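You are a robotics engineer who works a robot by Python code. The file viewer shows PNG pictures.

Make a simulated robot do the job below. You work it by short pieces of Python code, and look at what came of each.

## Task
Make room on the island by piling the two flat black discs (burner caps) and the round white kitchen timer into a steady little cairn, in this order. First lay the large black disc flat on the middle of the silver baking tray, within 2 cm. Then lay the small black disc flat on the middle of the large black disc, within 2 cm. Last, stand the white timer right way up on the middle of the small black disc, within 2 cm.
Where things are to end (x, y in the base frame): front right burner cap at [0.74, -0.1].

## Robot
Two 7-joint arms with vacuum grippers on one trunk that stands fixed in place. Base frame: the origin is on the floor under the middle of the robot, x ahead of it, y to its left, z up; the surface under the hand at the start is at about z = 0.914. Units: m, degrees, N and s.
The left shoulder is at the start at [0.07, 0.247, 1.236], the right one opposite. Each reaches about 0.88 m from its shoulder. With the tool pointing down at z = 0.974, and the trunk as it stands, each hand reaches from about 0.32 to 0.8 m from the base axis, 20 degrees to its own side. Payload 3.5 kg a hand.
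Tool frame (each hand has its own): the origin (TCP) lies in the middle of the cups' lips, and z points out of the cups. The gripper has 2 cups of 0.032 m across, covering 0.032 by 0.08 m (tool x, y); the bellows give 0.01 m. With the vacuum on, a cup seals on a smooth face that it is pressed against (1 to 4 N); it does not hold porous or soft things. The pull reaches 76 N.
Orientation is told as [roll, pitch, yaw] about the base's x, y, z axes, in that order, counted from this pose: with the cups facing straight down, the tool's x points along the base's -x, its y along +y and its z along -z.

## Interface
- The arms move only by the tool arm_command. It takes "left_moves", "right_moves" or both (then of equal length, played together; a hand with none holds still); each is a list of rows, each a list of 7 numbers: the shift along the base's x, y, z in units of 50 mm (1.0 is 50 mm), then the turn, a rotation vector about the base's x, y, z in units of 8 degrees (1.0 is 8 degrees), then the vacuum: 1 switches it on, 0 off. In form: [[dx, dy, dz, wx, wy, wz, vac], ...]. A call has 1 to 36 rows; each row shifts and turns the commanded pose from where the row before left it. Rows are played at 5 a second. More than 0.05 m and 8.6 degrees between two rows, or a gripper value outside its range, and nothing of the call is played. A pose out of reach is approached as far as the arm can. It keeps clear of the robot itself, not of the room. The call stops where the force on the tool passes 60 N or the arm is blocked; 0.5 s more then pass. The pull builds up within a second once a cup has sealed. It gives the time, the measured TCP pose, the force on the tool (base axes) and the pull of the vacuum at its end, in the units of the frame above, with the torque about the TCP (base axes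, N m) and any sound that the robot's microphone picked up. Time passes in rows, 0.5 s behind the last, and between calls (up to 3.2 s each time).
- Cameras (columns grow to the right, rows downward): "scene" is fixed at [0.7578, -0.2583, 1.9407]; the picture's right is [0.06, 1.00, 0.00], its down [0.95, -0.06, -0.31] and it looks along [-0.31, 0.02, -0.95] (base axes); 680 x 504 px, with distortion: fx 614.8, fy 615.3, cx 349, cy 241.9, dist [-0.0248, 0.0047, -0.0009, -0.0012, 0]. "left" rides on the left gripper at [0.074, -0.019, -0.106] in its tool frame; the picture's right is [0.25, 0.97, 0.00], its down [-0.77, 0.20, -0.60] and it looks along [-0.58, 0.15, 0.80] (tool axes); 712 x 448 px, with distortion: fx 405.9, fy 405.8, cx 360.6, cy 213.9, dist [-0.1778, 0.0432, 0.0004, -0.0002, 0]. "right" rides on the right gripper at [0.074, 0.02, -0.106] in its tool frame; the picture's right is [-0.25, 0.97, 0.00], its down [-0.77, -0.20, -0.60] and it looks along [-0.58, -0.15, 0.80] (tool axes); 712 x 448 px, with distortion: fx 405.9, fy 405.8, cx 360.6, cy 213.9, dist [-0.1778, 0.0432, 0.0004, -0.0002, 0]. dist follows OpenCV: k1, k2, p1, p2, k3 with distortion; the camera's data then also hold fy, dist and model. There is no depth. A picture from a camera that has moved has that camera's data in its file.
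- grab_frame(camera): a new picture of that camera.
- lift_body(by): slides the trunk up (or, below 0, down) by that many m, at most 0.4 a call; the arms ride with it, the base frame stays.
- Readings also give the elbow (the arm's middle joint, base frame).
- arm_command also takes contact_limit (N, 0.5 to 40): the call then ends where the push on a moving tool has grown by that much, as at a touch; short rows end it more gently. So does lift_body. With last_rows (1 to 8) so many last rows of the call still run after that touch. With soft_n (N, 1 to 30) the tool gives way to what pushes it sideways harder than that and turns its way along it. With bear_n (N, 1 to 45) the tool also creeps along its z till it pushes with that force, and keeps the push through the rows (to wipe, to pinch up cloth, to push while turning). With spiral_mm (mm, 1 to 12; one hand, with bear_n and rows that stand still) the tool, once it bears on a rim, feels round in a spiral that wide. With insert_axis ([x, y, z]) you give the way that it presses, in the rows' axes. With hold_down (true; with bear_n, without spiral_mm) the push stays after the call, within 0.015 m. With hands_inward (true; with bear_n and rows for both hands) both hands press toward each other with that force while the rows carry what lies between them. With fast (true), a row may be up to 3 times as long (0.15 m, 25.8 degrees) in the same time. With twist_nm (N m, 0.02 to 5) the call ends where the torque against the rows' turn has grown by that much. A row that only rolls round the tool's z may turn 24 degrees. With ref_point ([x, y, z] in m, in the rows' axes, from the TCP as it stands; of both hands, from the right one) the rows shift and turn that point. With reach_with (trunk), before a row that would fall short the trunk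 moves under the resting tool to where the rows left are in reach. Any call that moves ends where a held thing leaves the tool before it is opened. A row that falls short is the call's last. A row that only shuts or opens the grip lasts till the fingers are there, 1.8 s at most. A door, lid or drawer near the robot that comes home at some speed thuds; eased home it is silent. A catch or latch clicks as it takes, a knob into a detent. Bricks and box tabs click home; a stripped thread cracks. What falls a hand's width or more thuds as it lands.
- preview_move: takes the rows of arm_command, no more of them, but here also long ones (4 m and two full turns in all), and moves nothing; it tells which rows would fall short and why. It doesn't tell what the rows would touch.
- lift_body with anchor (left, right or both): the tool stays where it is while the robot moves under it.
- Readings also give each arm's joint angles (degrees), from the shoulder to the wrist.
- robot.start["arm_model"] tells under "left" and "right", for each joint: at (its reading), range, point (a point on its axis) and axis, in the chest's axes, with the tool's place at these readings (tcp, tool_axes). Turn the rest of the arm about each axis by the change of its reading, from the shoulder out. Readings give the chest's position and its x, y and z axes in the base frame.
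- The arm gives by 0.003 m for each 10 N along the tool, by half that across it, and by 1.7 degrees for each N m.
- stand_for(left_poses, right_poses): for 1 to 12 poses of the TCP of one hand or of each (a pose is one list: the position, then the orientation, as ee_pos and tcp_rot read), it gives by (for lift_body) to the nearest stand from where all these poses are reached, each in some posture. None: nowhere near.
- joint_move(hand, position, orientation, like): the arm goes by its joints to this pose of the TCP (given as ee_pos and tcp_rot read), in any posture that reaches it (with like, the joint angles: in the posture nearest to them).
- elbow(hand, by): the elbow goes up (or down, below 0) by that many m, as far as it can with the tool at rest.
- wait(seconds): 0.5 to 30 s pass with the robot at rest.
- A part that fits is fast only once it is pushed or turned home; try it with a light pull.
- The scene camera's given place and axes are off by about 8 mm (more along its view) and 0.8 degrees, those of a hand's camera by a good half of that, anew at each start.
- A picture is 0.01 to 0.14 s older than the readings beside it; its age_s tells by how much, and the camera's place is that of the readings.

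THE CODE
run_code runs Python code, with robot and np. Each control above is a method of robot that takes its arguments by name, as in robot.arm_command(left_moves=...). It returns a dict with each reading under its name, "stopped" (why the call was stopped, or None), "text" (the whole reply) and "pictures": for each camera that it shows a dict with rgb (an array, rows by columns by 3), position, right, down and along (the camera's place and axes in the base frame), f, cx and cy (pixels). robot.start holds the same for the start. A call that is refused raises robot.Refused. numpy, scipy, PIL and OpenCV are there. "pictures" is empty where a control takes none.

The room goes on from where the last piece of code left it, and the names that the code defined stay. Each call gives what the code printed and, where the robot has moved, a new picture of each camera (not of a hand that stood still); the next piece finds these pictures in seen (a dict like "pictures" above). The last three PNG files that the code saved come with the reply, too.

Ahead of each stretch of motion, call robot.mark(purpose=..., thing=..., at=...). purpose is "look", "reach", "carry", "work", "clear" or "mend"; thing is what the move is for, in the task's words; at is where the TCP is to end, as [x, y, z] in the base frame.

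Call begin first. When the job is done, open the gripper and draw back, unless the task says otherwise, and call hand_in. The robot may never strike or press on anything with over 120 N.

Request:
begin()

```text
The code runs in /workdir/runs/start0.
time_s: 0.0
left_ee_pos: [0.4557, -0.0526, 1.1729]
left_tcp_rot: [0.0, 0.0, -0.1]
left_contact_force: [0.4, 0.2, -0.1]
left_torque: [-0.01, 0.01, 0.0]
left_pull: 0.0
left_joint angles: [140.7, -5.5, 60.5, 93.5, 50.6, -48.3, 13.0]
left_elbow: [0.3007, 0.1864, 1.5001]
right_ee_pos: [0.4146, -0.4857, 1.2349]
right_tcp_rot: [0.0, 0.0, 0.0]
right_contact_force: [0.9, 0.5, -0.1]
right_torque: [0.0, -0.03, -0.03]
right_pull: 0.0
right_joint angles: [146.5, -6.4, -68.3, 103.7, -60.5, -51.0, -10.0]
right_elbow: [0.2766, -0.2359, 1.5281]
trunk travel left (down, up): [-0.732, 0.108]
chest position: [-0.0006, -0.0013, 1.2369]
chest axes: [[1.0, -0.0002, -0.0001], [0.0002, 1.0, 0.0001], [0.0001, -0.0001, 1.0]]
at 0 s; pictures: scene, right, left
```

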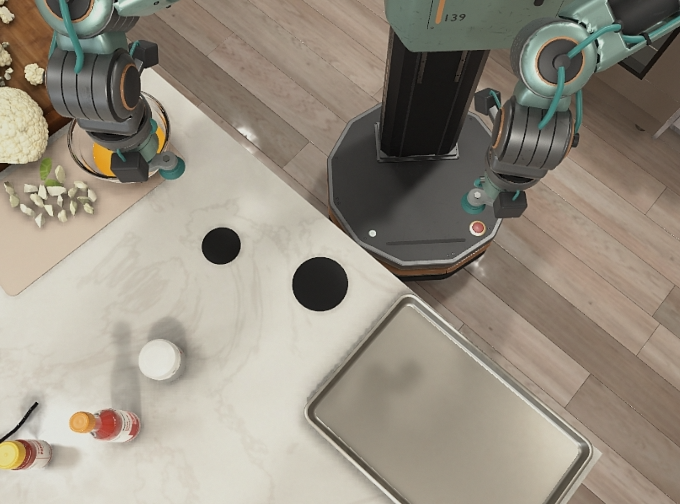

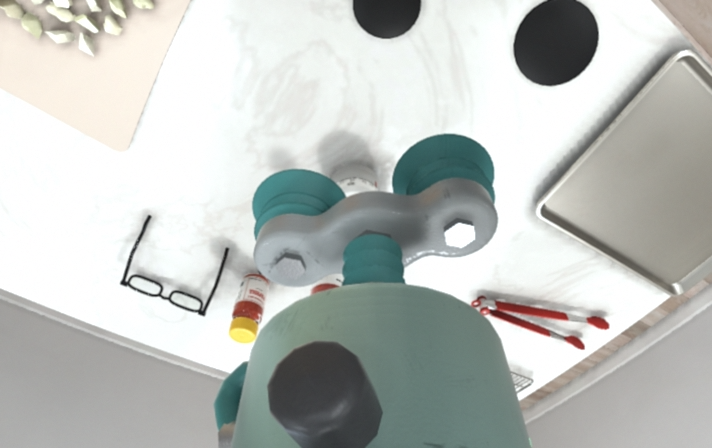

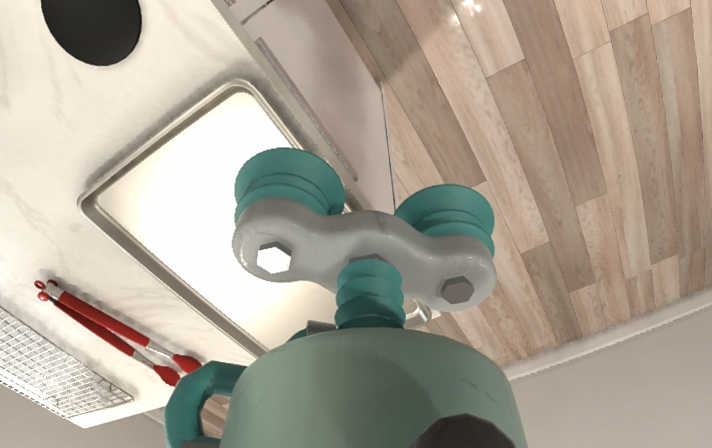

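```python
import cv2, json
from PIL import Image
S=robot.start
print(S.keys())
P0=S['pictures']
for k,v in P0.items():
    print(k,{a:(b if a!='rgb' else b.shape) for a,b in v.items()})
    Image.fromarray(v['rgb']).resize((v['rgb'].shape[1]*2,v['rgb'].shape[0]*2),Image.LANCZOS).save(f'{k}0.png')
print(S['arm_model'])
```

```text
dict_keys(['stopped', 'text', 'time_s', 'left_ee_pos', 'left_tcp_rot', 'left_contact_force', 'left_torque', 'left_pull', 'left_joint angles', 'left_elbow', 'right_ee_pos', 'right_tcp_rot', 'right_contact_force', 'right_torque', 'right_pull', 'right_joint angles', 'right_elbow', 'trunk travel left (down, up)', 'chest position', 'chest axes', 'pictures', 'arm_model'])
scene {'position': array([ 0.7578, -0.2583,  1.9407]), 'right': array([0.0626, 0.998 , 0.    ]), 'down': array([ 0.9492, -0.0595, -0.3091]), 'along': array([-0.3085,  0.0193, -0.951 ]), 'f': 614.8, 'cx': 349.0, 'cy': 241.9, 'fy': 615.3, 'dist': array([-0.0248,  0.0047, -0.0009, -0.0012,  0.    ]), 'model': 'radial', 'age_s': 0.099, 'rgb': (504, 680, 3)}
right {'position': array([ 0.3403, -0.4671,  1.3395]), 'right': array([2.536e-01, 9.673e-01, 7.000e-04]), 'down': array([ 0.7706, -0.2024,  0.6043]), 'along': array([ 0.5847, -0.1527, -0.7967]), 'f': 405.9, 'cx': 360.6, 'cy': 213.9, 'fy': 405.8, 'dist': array([-0.1778,  0.0432,  0.0004, -0.0002,  0.    ]), 'model': 'radial', 'age_s': 0.026, 'rgb': (448, 712, 3)}
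left {'position': array([ 0.3812, -0.0725,  1.278 ]), 'right': array([-2.521e-01,  9.677e-01,  2.000e-04]), 'down': array([0.771 , 0.2007, 0.6044]), 'along': array([ 0.5848,  0.1525, -0.7967]), 'f': 405.9, 'cx': 360.6, 'cy': 213.9, 'fy': 405.8, 'dist': array([-0.1778,  0.0432,  0.0004, -0.0002,  0.    ]), 'model': 'radial', 'age_s': 0.04, 'rgb': (448, 712, 3)}
{'left': {'at': [140.74, -5.55, 60.55, 93.52, 50.56, -48.26, 12.98], 'range': [[-66.0, 170.0], [-23.0, 147.0], [-147.0, 147.0], [2.0, 144.0], [-84.0, 84.0], [-115.0, 115.0], [-172.0, 172.0]], 'point': [[0.0698, 0.1744, 0.0001], [0.0698, 0.2469, 0.0001], [0.1373, 0.2365, 0.0827], [0.305, 0.1855, 0.2637], [0.3989, -0.0392, 0.1787], [0.4554, -0.0522, 0.127], [0.4554, -0.0522, 0.072]], 'axis': [[0.0, -1.0, 0.0001], [-0.7744, 0.0001, 0.6327], [-0.6297, 0.0965, -0.7708], [0.7044, 0.4893, -0.5142], [0.6486, -0.1495, 0.7463], [-0.2248, -0.9744, 0.0001], [-0.0001, 0.0002, 1.0]], 'slides': [False, False, False, False, False, False, False], 'tcp': [0.4555, -0.0523, -0.063], 'tool_axes': [[-1.0, 0.0002, -0.0001], [0.0002, 1.0, -0.0002], [0.0001, -0.0002, -1.0]]}, 'right': {'at': [146.45, -6.44, -68.33, 103.67, -60.51, -51.0, -10.01], 'range': [[-66.0, 170.0], [-23.0, 147.0], [-147.0, 147.0], [2.0, 144.0], [-84.0, 84.0], [-115.0, 115.0], [-172.0, 172.0]], 'point': [[0.0698, -0.174, 0.0001], [0.0698, -0.2465, 0.0001], [0.1287, -0.2345, 0.0889], [0.2773, -0.2352, 0.2924], [0.3542, -0.4751, 0.2373], [0.4137, -0.4856, 0.1884], [0.4137, -0.4857, 0.1334]], 'axis': [[0.0, -1.0, 0.0001], [0.8335, -0.0001, -0.5525], [0.549, 0.1122, 0.8283], [0.7517, 0.3668, -0.548], [-0.6198, 0.1092, -0.7771], [-0.174, -0.9847, 0.0004], [0.0, -0.0004, -1.0]], 'slides': [False, False, False, False, False, False, False], 'tcp': [0.4137, -0.4857, -0.0016],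 'tool_axes': [[-1.0, 0.0002, 0.0], [0.0002, 1.0, -0.0004], [0.0, -0.0004, -1.0]]}}
at 0 s; pictures: scene0.png, right0.png, left0.png
```

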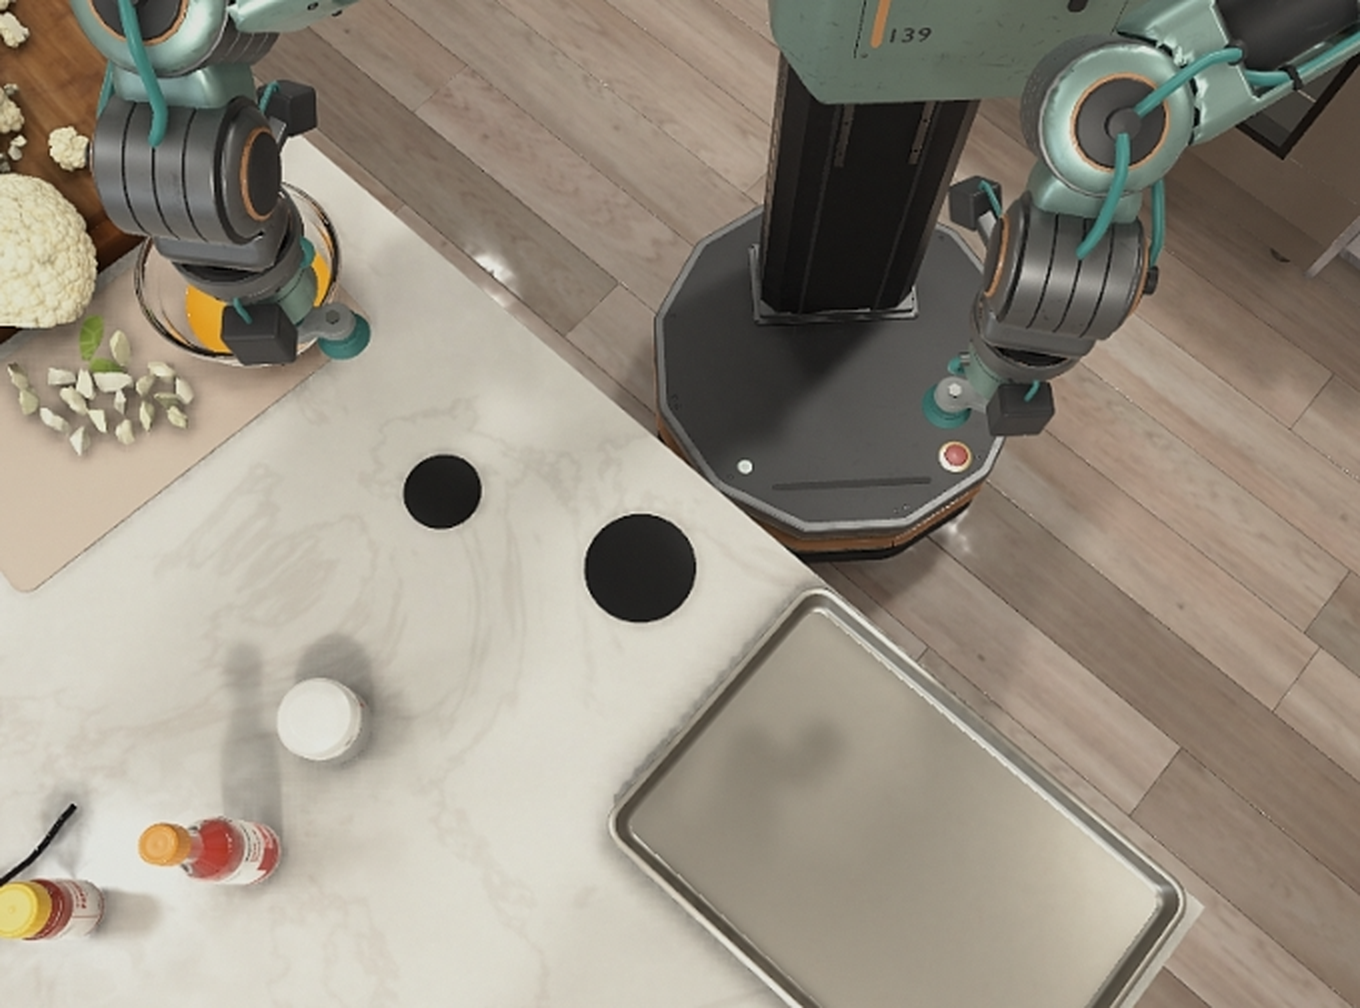

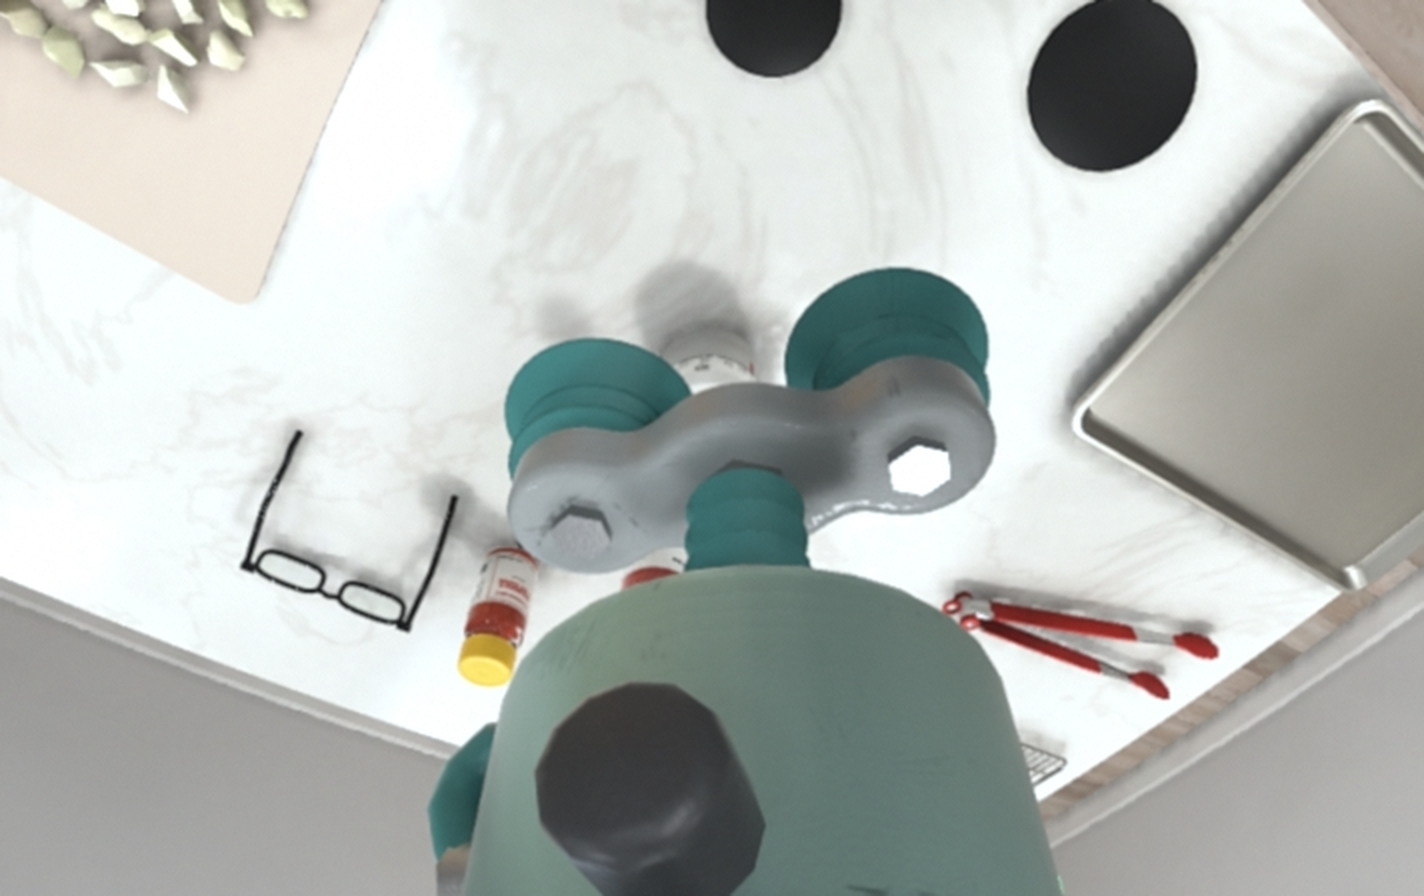

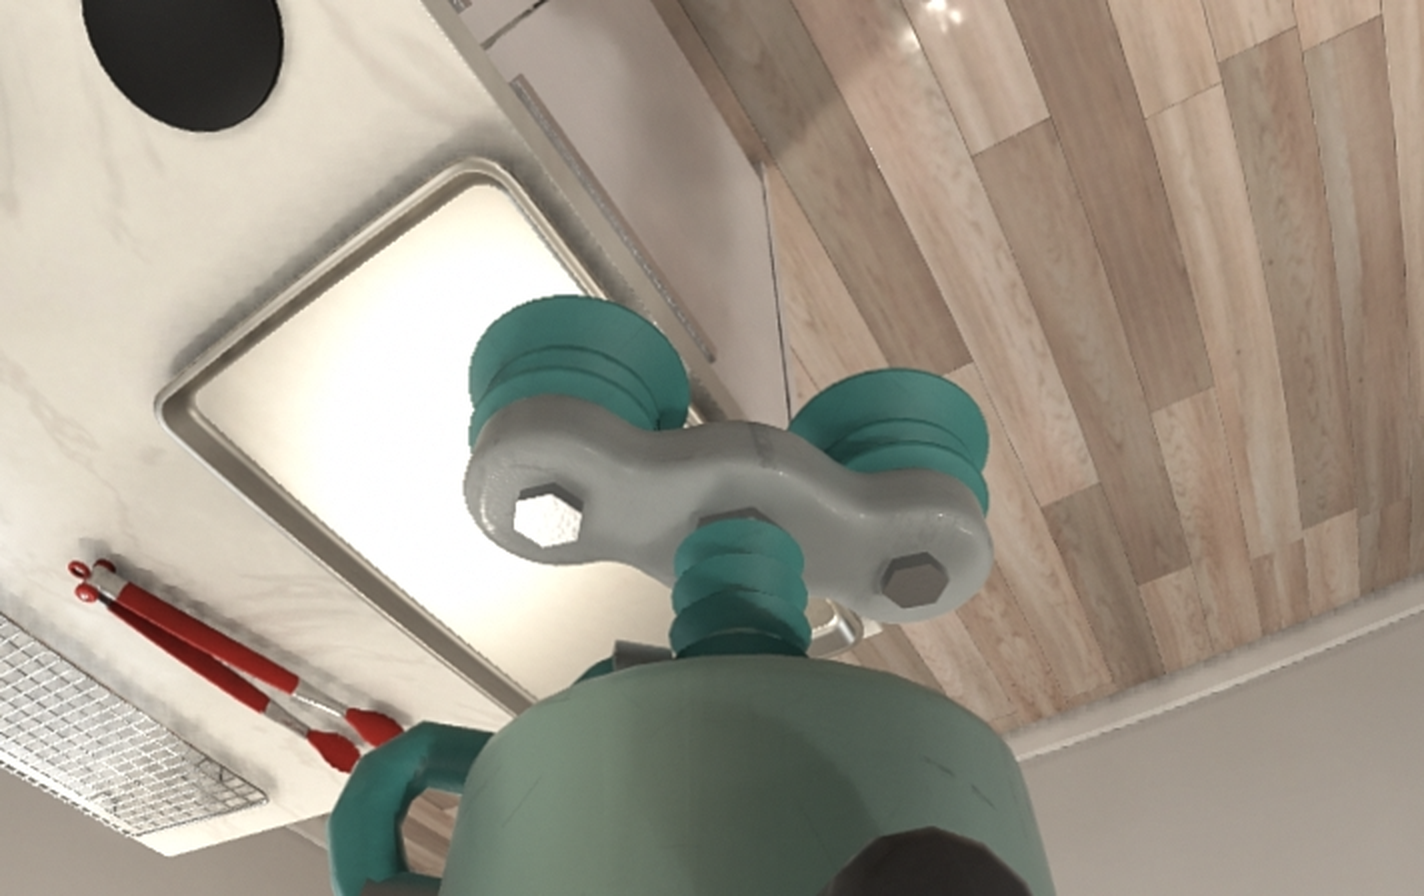

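```python
def Kmat(c): return np.array([[c['f'],0,c['cx']],[0,c.get('fy',c['f']),c['cy']],[0,0,1.]])
def rays(c,uv):
    uv=np.asarray(uv,float).reshape(-1,1,2)
    n=cv2.undistortPointsIter(uv,Kmat(c),np.array(c['dist'],float),None,None,(3,100,1e-9)).reshape(-1,2)
    d=n[:,:1]*np.array(c['right'])+n[:,1:]*np.array(c['down'])+np.array(c['along'])
    return d/np.linalg.norm(d,axis=1,keepdims=True)
def onz(c,uv,z):
    d=rays(c,uv);p=np.array(c['position'])
    return p+d*((z-p[2])/d[:,2:3])
def proj(c,X):
    X=np.asarray(X,float).reshape(-1,3)-np.array(c['position'])
    Xc=np.stack([X@np.array(c['right']),X@np.array(c['down']),X@np.array(c['along'])],1)
    return cv2.projectPoints(Xc,np.zeros(3),np.zeros(3),Kmat(c),np.array(c['dist'],float))[0].reshape(-1,2)
def tri(obs):
    A=np.zeros((3,3));b=np.zeros(3)
    for c,uv in obs:
        d=rays(c,uv)[0];M=np.eye(3)-np.outer(d,d);A+=M;b+=M@np.array(c['position'])
    X=np.linalg.solve(A,b)
    return X,[np.round(proj(c,X)[0]-np.array(uv),1) for c,uv in obs]
def circfit(xy):
    A=np.c_[2*xy,np.ones(len(xy))];s=np.linalg.lstsq(A,(xy**2).sum(1),rcond=None)[0]
    r=np.sqrt(s[2]+s[0]**2+s[1]**2)
    return s[:2],r,np.std(np.linalg.norm(xy-s[:2],axis=1))
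def darkcont(c,uv,th=110):
    g=cv2.cvtColor(c['rgb'],cv2.COLOR_RGB2GRAY)
    g=cv2.resize(g,None,fx=4,fy=4,interpolation=cv2.INTER_CUBIC)
    m=(g<th).astype(np.uint8)
    n,l=cv2.connectedComponents(m)
    mm=(l==l[int(uv[1]*4),int(uv[0]*4)]).astype(np.uint8)
    ct=max(cv2.findContours(mm,cv2.RETR_EXTERNAL,cv2.CHAIN_APPROX_NONE)[0],key=len).reshape(-1,2)
    ct=(ct+0.5)/4-0.5
    H,W=c['rgb'].shape[:2]
    return ct[(ct[:,0]>2)&(ct[:,1]>2)&(ct[:,0]<W-3)&(ct[:,1]<H-3)]
sc,L,R=P0['scene'],P0['left'],P0['right']
for nm,c,uv in [('big sc',sc,(320,284)),('big R',R,(556,42)),('big L',L,(92,25)),('sm sc',sc,(221,246)),('sm R',R,(387,15))]:
    ct=darkcont(c,uv,120)
    for z in (0.914,0.92,0.926):
        print(nm,z,[np.round(a,4) for a in circfit(onz(c,ct,z)[:,:2])])
def crop(c,box,s,name):
    Image.fromarray(c['rgb']).crop(box).resize(((box[2]-box[0])*s,(box[3]-box[1])*s),Image.BICUBIC).save(name)
crop(sc,(120,310,210,400),10,'a.png')
crop(sc,(290,280,620,504),4,'b.png')
crop(R,(310,130,400,220),10,'c.png')
```

```text
big sc 0.914 [array([ 0.4962, -0.2924]), np.float64(0.0479), np.float64(0.0002)]
big sc 0.92 [array([ 0.4978, -0.2922]), np.float64(0.0477), np.float64(0.0002)]
big sc 0.926 [array([ 0.4993, -0.292 ]), np.float64(0.0474), np.float64(0.0002)]
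big R 0.914 [array([ 0.4854, -0.2907]), np.float64(0.0472), np.float64(0.0002)]
big R 0.92 [array([ 0.4834, -0.2932]), np.float64(0.0466), np.float64(0.0002)]
big R 0.926 [array([ 0.4813, -0.2957]), np.float64(0.0459), np.float64(0.0002)]
big L 0.914 [array([ 0.4896, -0.2953]), np.float64(0.0494), np.float64(0.0002)]
big L 0.92 [array([ 0.4878, -0.2917]), np.float64(0.0486), np.float64(0.0002)]
big L 0.926 [array([ 0.486, -0.288]), np.float64(0.0478), np.float64(0.0002)]
sm sc 0.914 [array([ 0.4168, -0.4622]), np.float64(0.0342), np.float64(0.0002)]
sm sc 0.92 [array([ 0.4188, -0.461 ]), np.float64(0.034), np.float64(0.0002)]
sm sc 0.926 [array([ 0.4208, -0.4598]), np.float64(0.0338), np.float64(0.0002)]
sm R 0.914 [array([ 0.4094, -0.4586]), np.float64(0.0333), np.float64(0.0001)]
sm R 0.92 [array([ 0.4084, -0.4588]), np.float64(0.0328), np.float64(0.0001)]
sm R 0.926 [array([ 0.4074, -0.4589]), np.float64(0.0323), np.float64(0.0001)]
at 0 s; pictures: a.png, b.png, c.png
```

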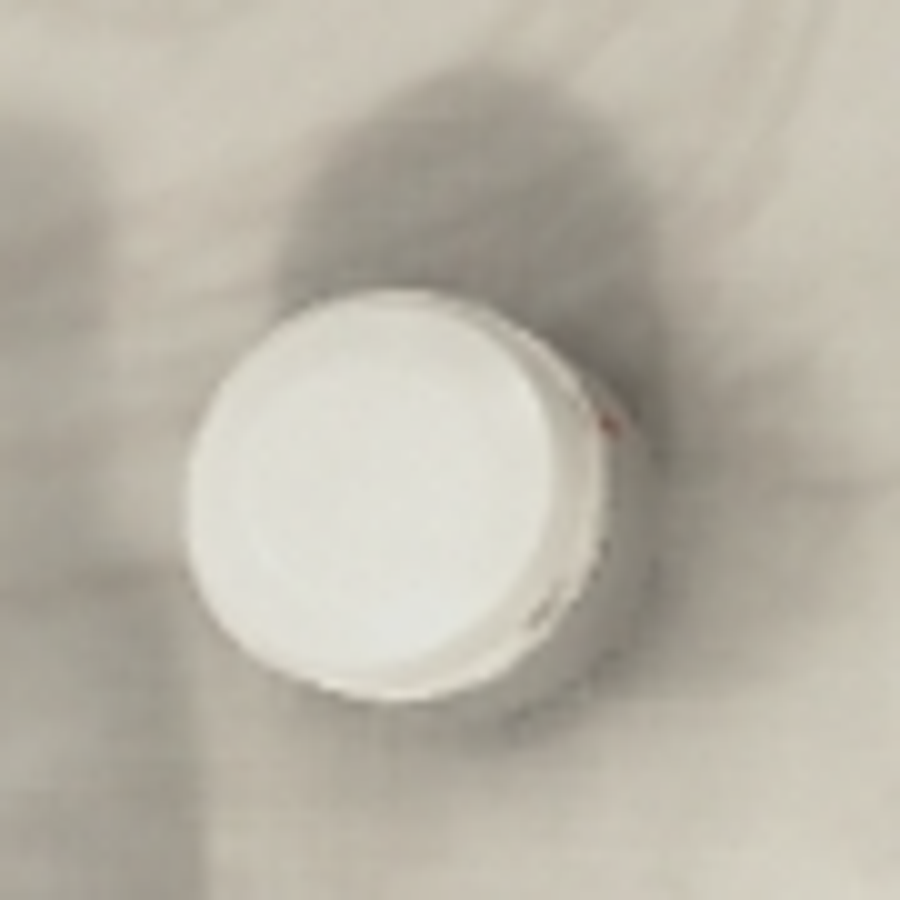

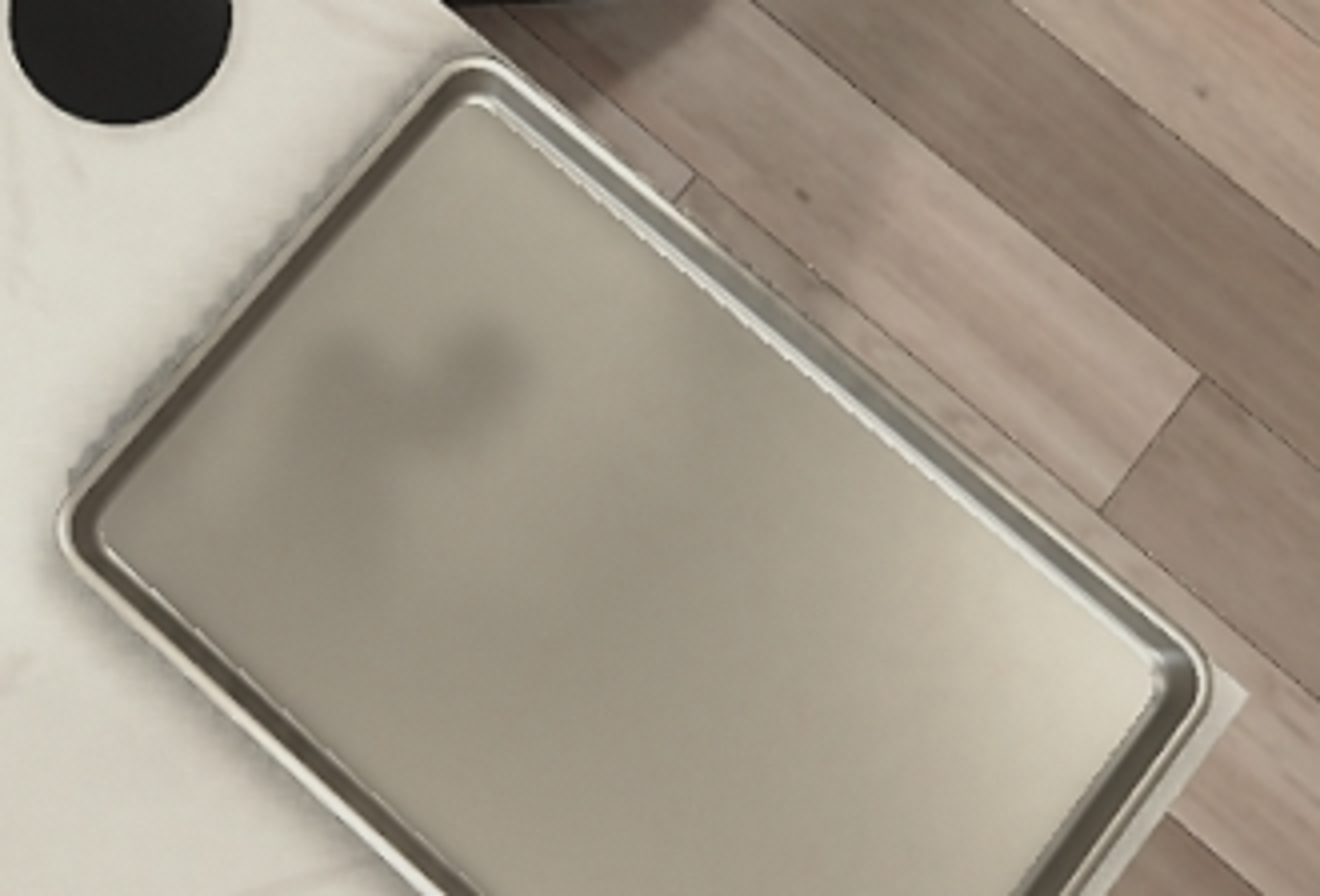

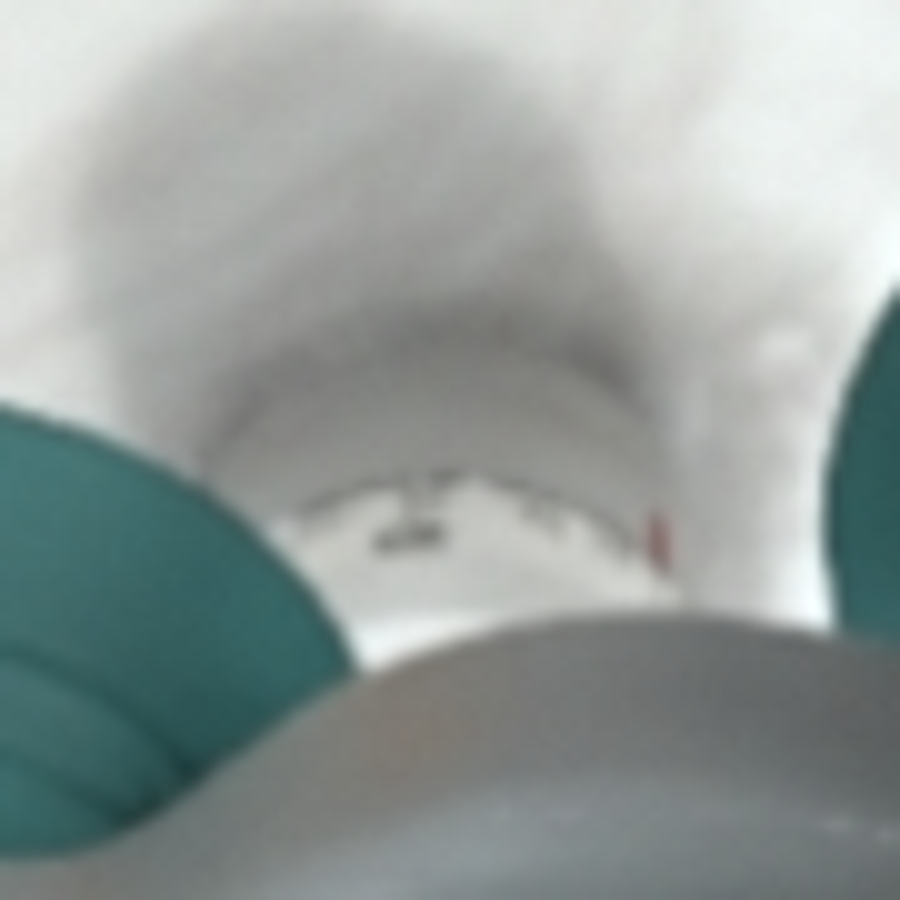

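```python
def b2(p): return (np.array(p,float)+0.5)/4-0.5+np.array([290,280])
E={'A':[(440,74),(70,490)],'B':[(508,68),(1192,644)],'C':[(72,568),(418,893)],'D':[(1204,718),(1071,893)]}
def inter(p,q):
    t=np.linalg.solve(np.c_[p[1]-p[0],q[0]-q[1]],q[0]-p[0]);return p[0]+t[0]*(p[1]-p[0])
for z in (0.93,0.94):
    W={k:onz(sc,b2(v),z)[:,:2] for k,v in E.items()}
    cs=np.array([inter(W[a],W[b]) for a,b in ('AB','BD','DC','CA')])
    print(z,cs.round(4),cs.mean(0),np.linalg.norm(cs-np.roll(cs,1,0),axis=1))
# corner tips in all cameras
print('corner AB',tri([(L,(470/2,156/2)),(R,(1372/2,100/2))]), onz(sc,b2((474,55)),0.938))
print('corner CA',tri([(L,(154/2,408/2)),(R,(1072/2,420/2))]), onz(sc,b2((55,530)),0.938))
print('corner DC',onz(R,(1356/2,592/2),0.938))
print('corner BD',onz(L,(862/2,636/2),0.938),onz(sc,b2((1213,682)),0.938))
# timer
def a2(p): return (np.array(p,float)+0.5)/10-0.5+np.array([120,310])
top=a2([(187,500),(230,380),(370,308),(500,350),(552,470),(510,590),(370,668),(230,625)])
for z in (0.96,0.97,0.98): print(z,circfit(onz(sc,top,z)[:,:2]))
print('base',circfit(onz(sc,a2([(655,560),(620,660),(520,735),(440,740),(645,470)]),0.914)[:,:2]))
def c2(p): return (np.array(p,float)+0.5)/10-0.5+np.array([310,130])
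print('base R',circfit(onz(R,c2([(210,470),(270,395),(360,352),(460,338),(560,355),(640,410)]),0.914)[:,:2]))
print('bottle',onz(sc,(125,425),0.914),onz(sc,(82,422),1.06))
print('bowl',onz(sc,(120,135),0.99))
```

```text
0.93 [[ 0.5196 -0.1442]
 [ 0.7961  0.1312]
 [ 0.9833 -0.0652]
 [ 0.7092 -0.3365]] [ 0.75205651 -0.10370504] [0.27004268 0.39020702 0.27127977 0.38568036]
0.94 [[ 0.522  -0.1453]
 [ 0.7957  0.1273]
 [ 0.9811 -0.0671]
 [ 0.7097 -0.3358]] [ 0.75211333 -0.10523463] [0.26737084 0.38634626 0.26859569 0.38186439]
corner AB (array([ 0.51363764, -0.14981794,  0.93619548]), [array([ 0.6, -2.6]), array([0.2, 2.2])]) [[ 0.52891794 -0.14499317  0.938     ]]
corner CA (array([ 0.69601694, -0.3229477 ,  0.93317475]), [array([ 0.7, -4. ]), array([1. , 3.5])]) [[ 0.70957143 -0.32729865  0.938     ]]
corner DC [[ 0.94273858 -0.06421408  0.938     ]]
corner BD [[0.77577118 0.12739162 0.938     ]] [[0.79636014 0.11982369 0.938     ]]
0.96 (array([ 0.61400826, -0.55498089]), np.float64(0.028834410583325424), np.float64(0.0003012414865595092))
0.97 (array([ 0.61547447, -0.5519557 ]), np.float64(0.02854039191724695), np.float64(0.00029816978790993384))
0.98 (array([ 0.61694069, -0.5489305 ]), np.float64(0.028246373251164254), np.float64(0.00029509808926042364))
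base (array([ 0.61983477, -0.55063189]), np.float64(0.03011277015117817), np.float64(0.0003071664685867363))
base R (array([ 0.6078556 , -0.54478976]), np.float64(0.032411935507483704), np.float64(0.00023655791425496221))
bottle [[ 0.71122058 -0.61611397  0.914     ]] [[ 0.71040549 -0.62503015  1.06      ]]
bowl [[ 0.23104202 -0.62169281  0.99      ]]
at 0 s; pictures: none, as the robot has not moved
```

```python
def tryit(f,**k):
    try:
        r=f(**k);print(r['text']);return r
    except Exception as e: print('ERR',e)
tryit(robot.stand_for,right_poses=[[0.486,-0.292,0.92,0,0,0],[0.74,-0.1,0.922,0,0,0],[0.74,-0.1,1.0,0,0,0],[0.408,-0.459,0.92,0,0,0],[0.607,-0.547,0.975,0,0,0]])
tryit(robot.stand_for,left_poses=[[0.486,-0.292,0.92,0,0,0],[0.74,-0.1,0.922,0,0,0]])
p=np.array(S['right_ee_pos'])
def prow(pts,p,yaws=None):
    rows=[]
    for i,q in enumerate(pts):
        q=np.array(q);rows.append(list((q-p)/0.05)+[0,0,(yaws[i]/8 if yaws else 0),0]);p=q
    return rows
tryit(robot.preview_move,right_moves=prow([(0.486,-0.292,1.0),(0.486,-0.292,0.92),(0.486,-0.292,0.99),(0.74,-0.1,0.99),(0.74,-0.1,0.922)],p))
```

```text
by: None
by: None
right hand would fall short: row 5 (row 5: the arm is stretched; short by 0.009 m and 0.0 degrees; the last pose is in reach with the trunk moved by -0.05 m; with reach_with the robot looks for a place from which the rows are in reach)
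at 0 s; pictures: scene
```

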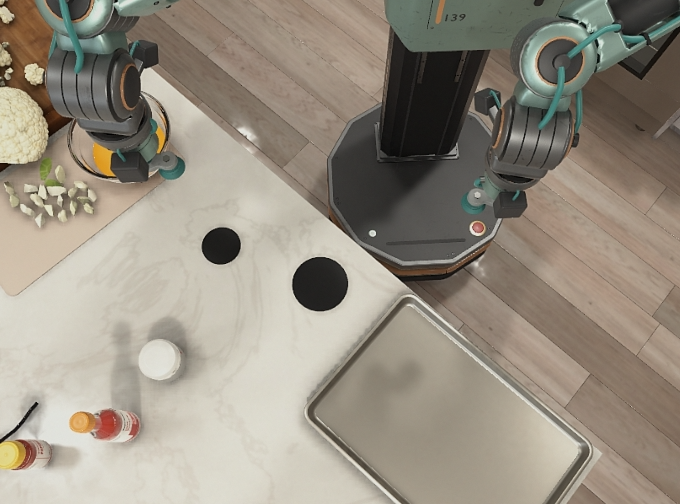

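```python
tryit(robot.stand_for,right_poses=[[0.478,-0.294,0.92,0,0,12],[0.732,-0.102,0.922,0,0,12],[0.722,-0.085,0.93,0,0,50],[0.722,-0.085,1.03,0,0,50],[0.39,-0.444,0.92,0,0,50],[0.589,-0.532,0.975,0,0,50]])
tryit(robot.stand_for,right_poses=[[0.722,-0.085,0.922,0,0,50],[0.722,-0.085,1.03,0,0,50],[0.39,-0.444,0.92,0,0,50],[0.589,-0.532,0.975,0,0,50]])
for x in (0.74,0.735,0.73,0.725,0.72):
    print(x);tryit(robot.stand_for,right_poses=[[x,-0.102,0.92,0,0,12]])
    tryit(robot.preview_move,right_moves=prow([(0.486,-0.292,1.0),(0.486,-0.292,0.92),(0.486,-0.292,0.99),(x,-0.102,0.99),(x,-0.102,0.918)],p,[12,0,0,0,0]))
print(proj(sc,[R['position'],p+[0.074,-0.02,0.106],p+[0.074,0.02,0.106],p+[0,0.024,0],np.array(S['left_ee_pos'])+[0,-0.024,0],np.array(S['left_ee_pos'])+[0.074,0.02,0.106]]))
crop(sc,(60,20,200,200),6,'a.png');crop(sc,(440,70,580,230),6,'b.png')
```

```text
by: None
by: None
0.74
by: None
right hand would fall short: row 5 (row 5: the arm is stretched; short by 0.009 m and 0.0 degrees; the last pose is in reach with the trunk moved by -0.05 m; with reach_with the robot looks for a place from which the rows are in reach)
0.735
by: None
every row is in reach
0.73
by: None
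every row is in reach
0.725
by: None
every row is in reach
0.72
by: None
every row is in reach
[[142.53807051  67.42687852]
 [ 99.64534591 189.40787668]
 [137.45406117 187.19652365]
 [170.69693171 165.95827094]
 [469.56178226 197.11539637]
 [532.61682641 219.73470609]]
at 0 s; pictures: scene, a.png, b.png
```

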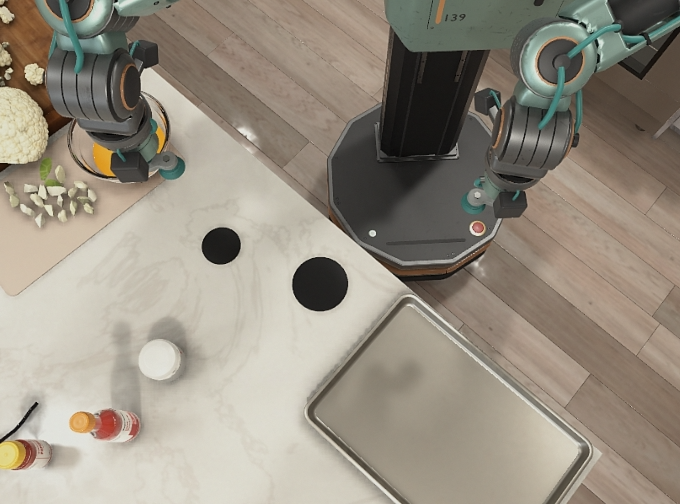

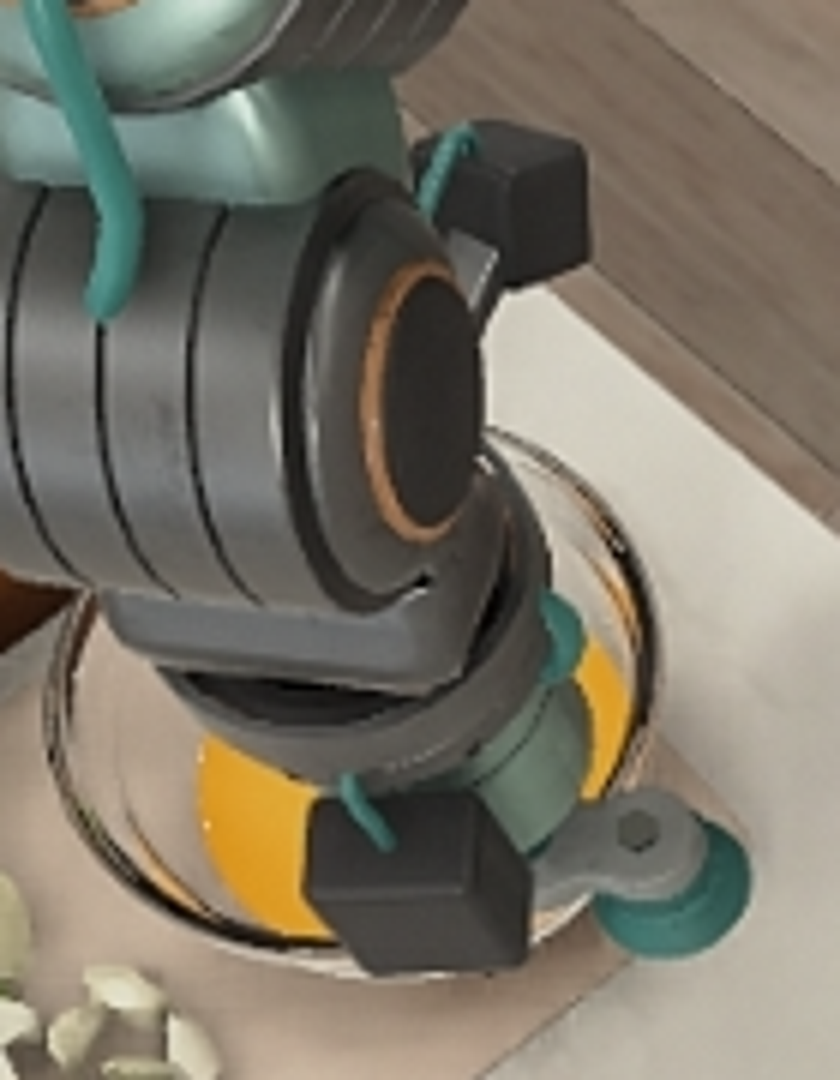

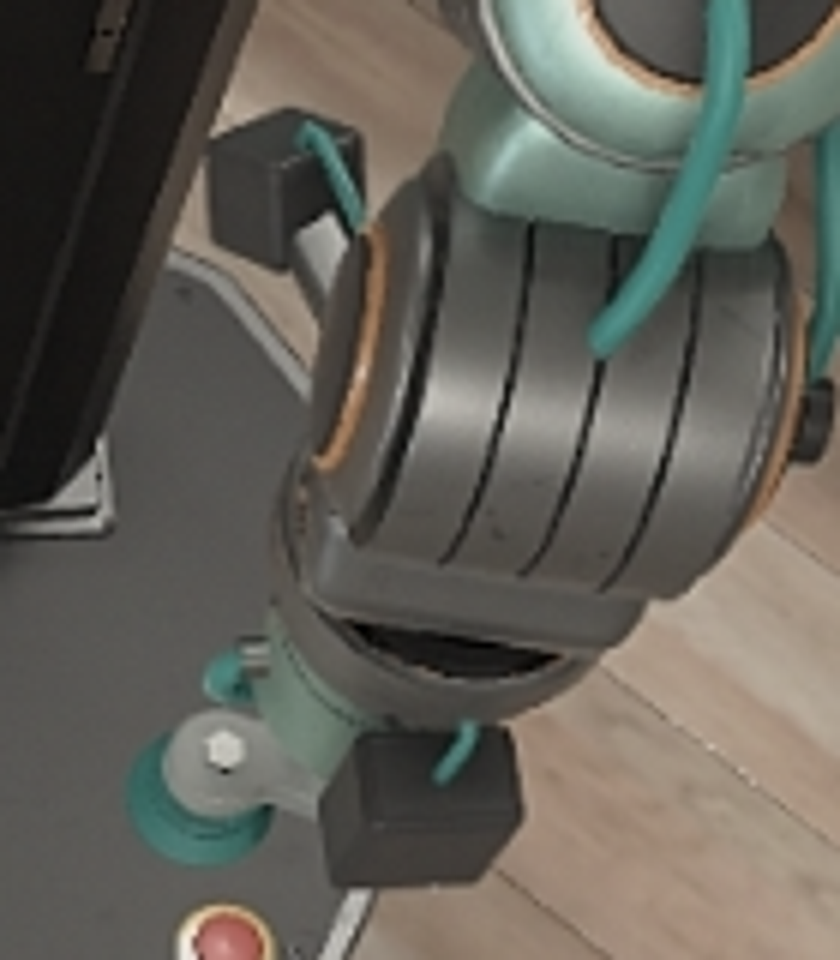

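```python
from scipy.spatial.transform import Rotation as Rot
from scipy.special import comb
st=dict(S)
def show(r):
    global st
    st={**st,**r}
    print('stopped:',r['stopped'])
    for k in r:
        if k.startswith('right_') or k in('time_s','left_ee_pos','chest position') or 'sound' in k: print(' ',k,r[k])
def bez(ctrl,step=0.042,nmin=3):
    ctrl=np.array(ctrl,float);m=len(ctrl)-1;t=np.linspace(0,1,400)[:,None]
    C=sum(comb(m,i)*t**i*(1-t)**(m-i)*ctrl[i] for i in range(m+1))
    s=np.r_[0,np.cumsum(np.linalg.norm(np.diff(C,axis=0),axis=1))]
    n=nmin
    while True:
        k=np.arange(n);w=np.minimum(1,np.minimum((k+0.7)/3,(n-k-0.3)/3));w=w/w.sum()
        if w.max()*s[-1]<=step:break
        n+=1
    u=np.r_[0,np.cumsum(w)]
    return np.stack([np.interp(u*s[-1],s,C[:,j]) for j in range(3)],1),w
def rows_for(ctrl,dyaw=0,vac=0,step=0.042,nmin=3):
    pts,w=bez(ctrl,step,nmin)
    return [list(d/0.05)+[0,0,dyaw*wi/8,vac] for d,wi in zip(np.diff(pts,axis=0),w)]
robot.mark(purpose='reach',thing='large black disc',at=[0.481,-0.293,0.921])
r=robot.lift_body(by=-0.07);show(r)
p=np.array(st['right_ee_pos']);pl=np.array(st['left_ee_pos'])
tg=np.array([0.481,-0.293,0.985])
rr=rows_for([p,tg+[0,0,0.09],tg],dyaw=12)
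ll=rows_for([pl,pl+[0,0.14,0]],nmin=len(rr))
print(len(rr),len(ll))
r=robot.arm_command(right_moves=rr,left_moves=ll);show(r);print(r['text'])
```

```text
stopped: None
  time_s 1.4
  left_ee_pos [0.4549, -0.052, 1.1032]
  right_ee_pos [0.4126, -0.4865, 1.1646]
  right_tcp_rot [0.0, 0.0, 0.0]
  right_contact_force [-0.3, -0.5, -0.3]
  right_torque [-0.01, 0.05, 0.01]
  right_pull 0.1
  right_joint angles [146.6, -6.4, -68.3, 103.7, -60.5, -51.1, -10.0]
  right_elbow [0.2789, -0.2347, 1.4581]
  chest position [-0.0007, 0.0002, 1.1661]
10 10
stopped: None
  time_s 4.2
  left_ee_pos [0.4562, 0.0878, 1.1035]
  right_ee_pos [0.4827, -0.292, 0.9838]
  right_tcp_rot [-0.1, 0.2, 11.8]
  right_contact_force [-0.8, -0.5, 0.0]
  right_torque [-0.01, -0.02, -0.01]
  right_pull 0.1
  right_joint angles [143.7, -10.3, -20.2, 116.5, -22.8, -29.1, -11.5]
  right_elbow [0.3037, -0.1955, 1.433]
  chest position [0.0001, -0.0004, 1.1661]
time_s: 4.2
left_ee_pos: [0.4562, 0.0878, 1.1035]
left_tcp_rot: [0.0, 0.0, -0.1]
left_contact_force: [0.0, -0.2, -0.1]
left_torque: [-0.01, 0.02, 0.01]
left_pull: 0.0
left_joint angles: [145.2, 12.8, 53.2, 110.2, 50.8, -43.1, 4.9]
left_elbow: [0.2884, 0.3017, 1.4477]
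right_ee_pos: [0.4827, -0.292, 0.9838]
right_tcp_rot: [-0.1, 0.2, 11.8]
right_contact_force: [-0.8, -0.5, 0.0]
right_torque: [-0.01, -0.02, -0.01]
right_pull: 0.1
right_joint angles: [143.7, -10.3, -20.2, 116.5, -22.8, -29.1, -11.5]
right_elbow: [0.3037, -0.1955, 1.433]
left joints allow a turn about the tool's z of: [190.0, -170.0]
right joints allow a turn about the tool's z of: [190.0, -70.0]
trunk travel left (down, up): [-0.662, 0.178]
chest position: [0.0001, -0.0004, 1.1661]
chest axes: [[1.0, 0.0, -0.0003], [0.0, 1.0, 0.0], [0.0003, 0.0, 1.0]]
at 4 s; pictures: scene, right, left
```

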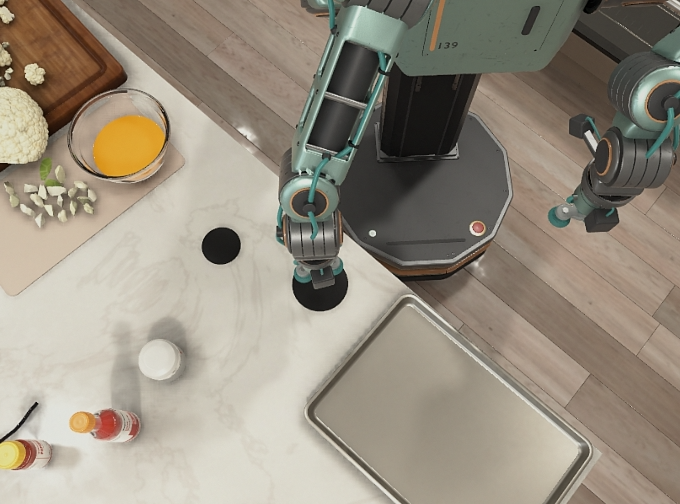

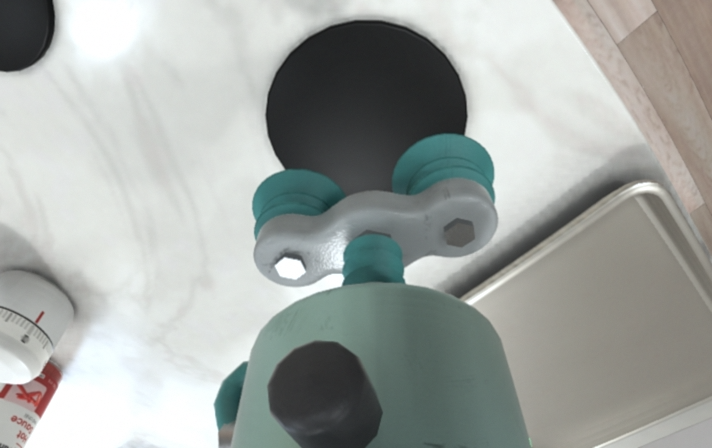

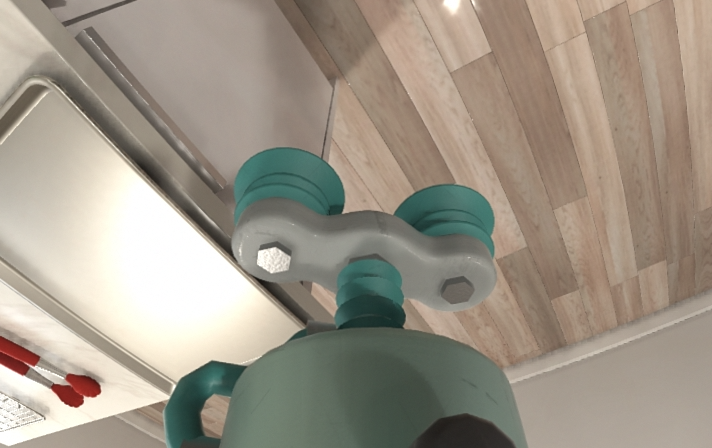

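```python
P1=dict(seen);R1=P1['right']
def blackcont(c,uv,th=115):
    im=cv2.resize(c['rgb'],None,fx=4,fy=4,interpolation=cv2.INTER_CUBIC).astype(int)
    g=im.mean(2);teal=((im[...,1]-im[...,0])>18)
    m=((g<th)&~teal).astype(np.uint8)
    n,l=cv2.connectedComponents(m)
    mm=(l==l[int(uv[1]*4),int(uv[0]*4)]).astype(np.uint8)
    ct=max(cv2.findContours(mm,cv2.RETR_EXTERNAL,cv2.CHAIN_APPROX_NONE)[0],key=len).reshape(-1,2)
    td=cv2.dilate(teal.astype(np.uint8),np.ones((25,25)))
    ct=ct[td[ct[:,1],ct[:,0]]==0]
    ct=(ct+0.5)/4-0.5
    H,W=c['rgb'].shape[:2]
    return ct[(ct[:,0]>2)&(ct[:,1]>2)&(ct[:,0]<W-3)&(ct[:,1]<H-3)]
ct=blackcont(R1,(365,90));ct=ct[ct[:,1]<165]
for z in (0.914,0.917,0.92,0.923): print(z,circfit(onz(R1,ct,z)[:,:2]))
# cups' lips
im=cv2.resize(R['rgb'],None,fx=4,fy=4,interpolation=cv2.INTER_CUBIC).astype(int)
for x0,x1 in ((256,335),(398,490)):
    pts=[]
    for x in range(x0*4,x1*4,4):
        col=im[120*4:215*4,x];i=np.argmax(((col[:,1]-col[:,0])>20)&(col[:,0]<150));pts.append(((x+.5)/4-.5,(i+480+.5)/4-.5))
    c_,r_,e_=circfit(onz(R,pts,S['right_ee_pos'][2])[:,:2]);print('cup',c_-np.array(S['right_ee_pos'][:2]),r_,e_)
crop(R1,(240,0,500,200),5,'a.png');crop(R1,(0,240,130,448),5,'b.png');crop(R1,(0,0,100,100),8,'c.png')
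```

```text
0.914 (array([ 0.48498834, -0.28908411]), np.float64(0.04712400330333027), np.float64(0.000116125273731255))
0.917 (array([ 0.48362785, -0.28906045]), np.float64(0.04631846478532024), np.float64(0.00011414022631704651))
0.92 (array([ 0.48226737, -0.28903679]), np.float64(0.045512926267322326), np.float64(0.000112155178902836))
0.923 (array([ 0.48090688, -0.28901313]), np.float64(0.04470738774931388), np.float64(0.00011017013148862776))
cup [-0.00389694 -0.01984048] 0.015595142065528951 4.799461700936874e-05
cup [-0.00377283  0.02633592] 0.01563431415818004 6.064879425088409e-05
at 4 s; pictures: a.png, b.png, c.png
```

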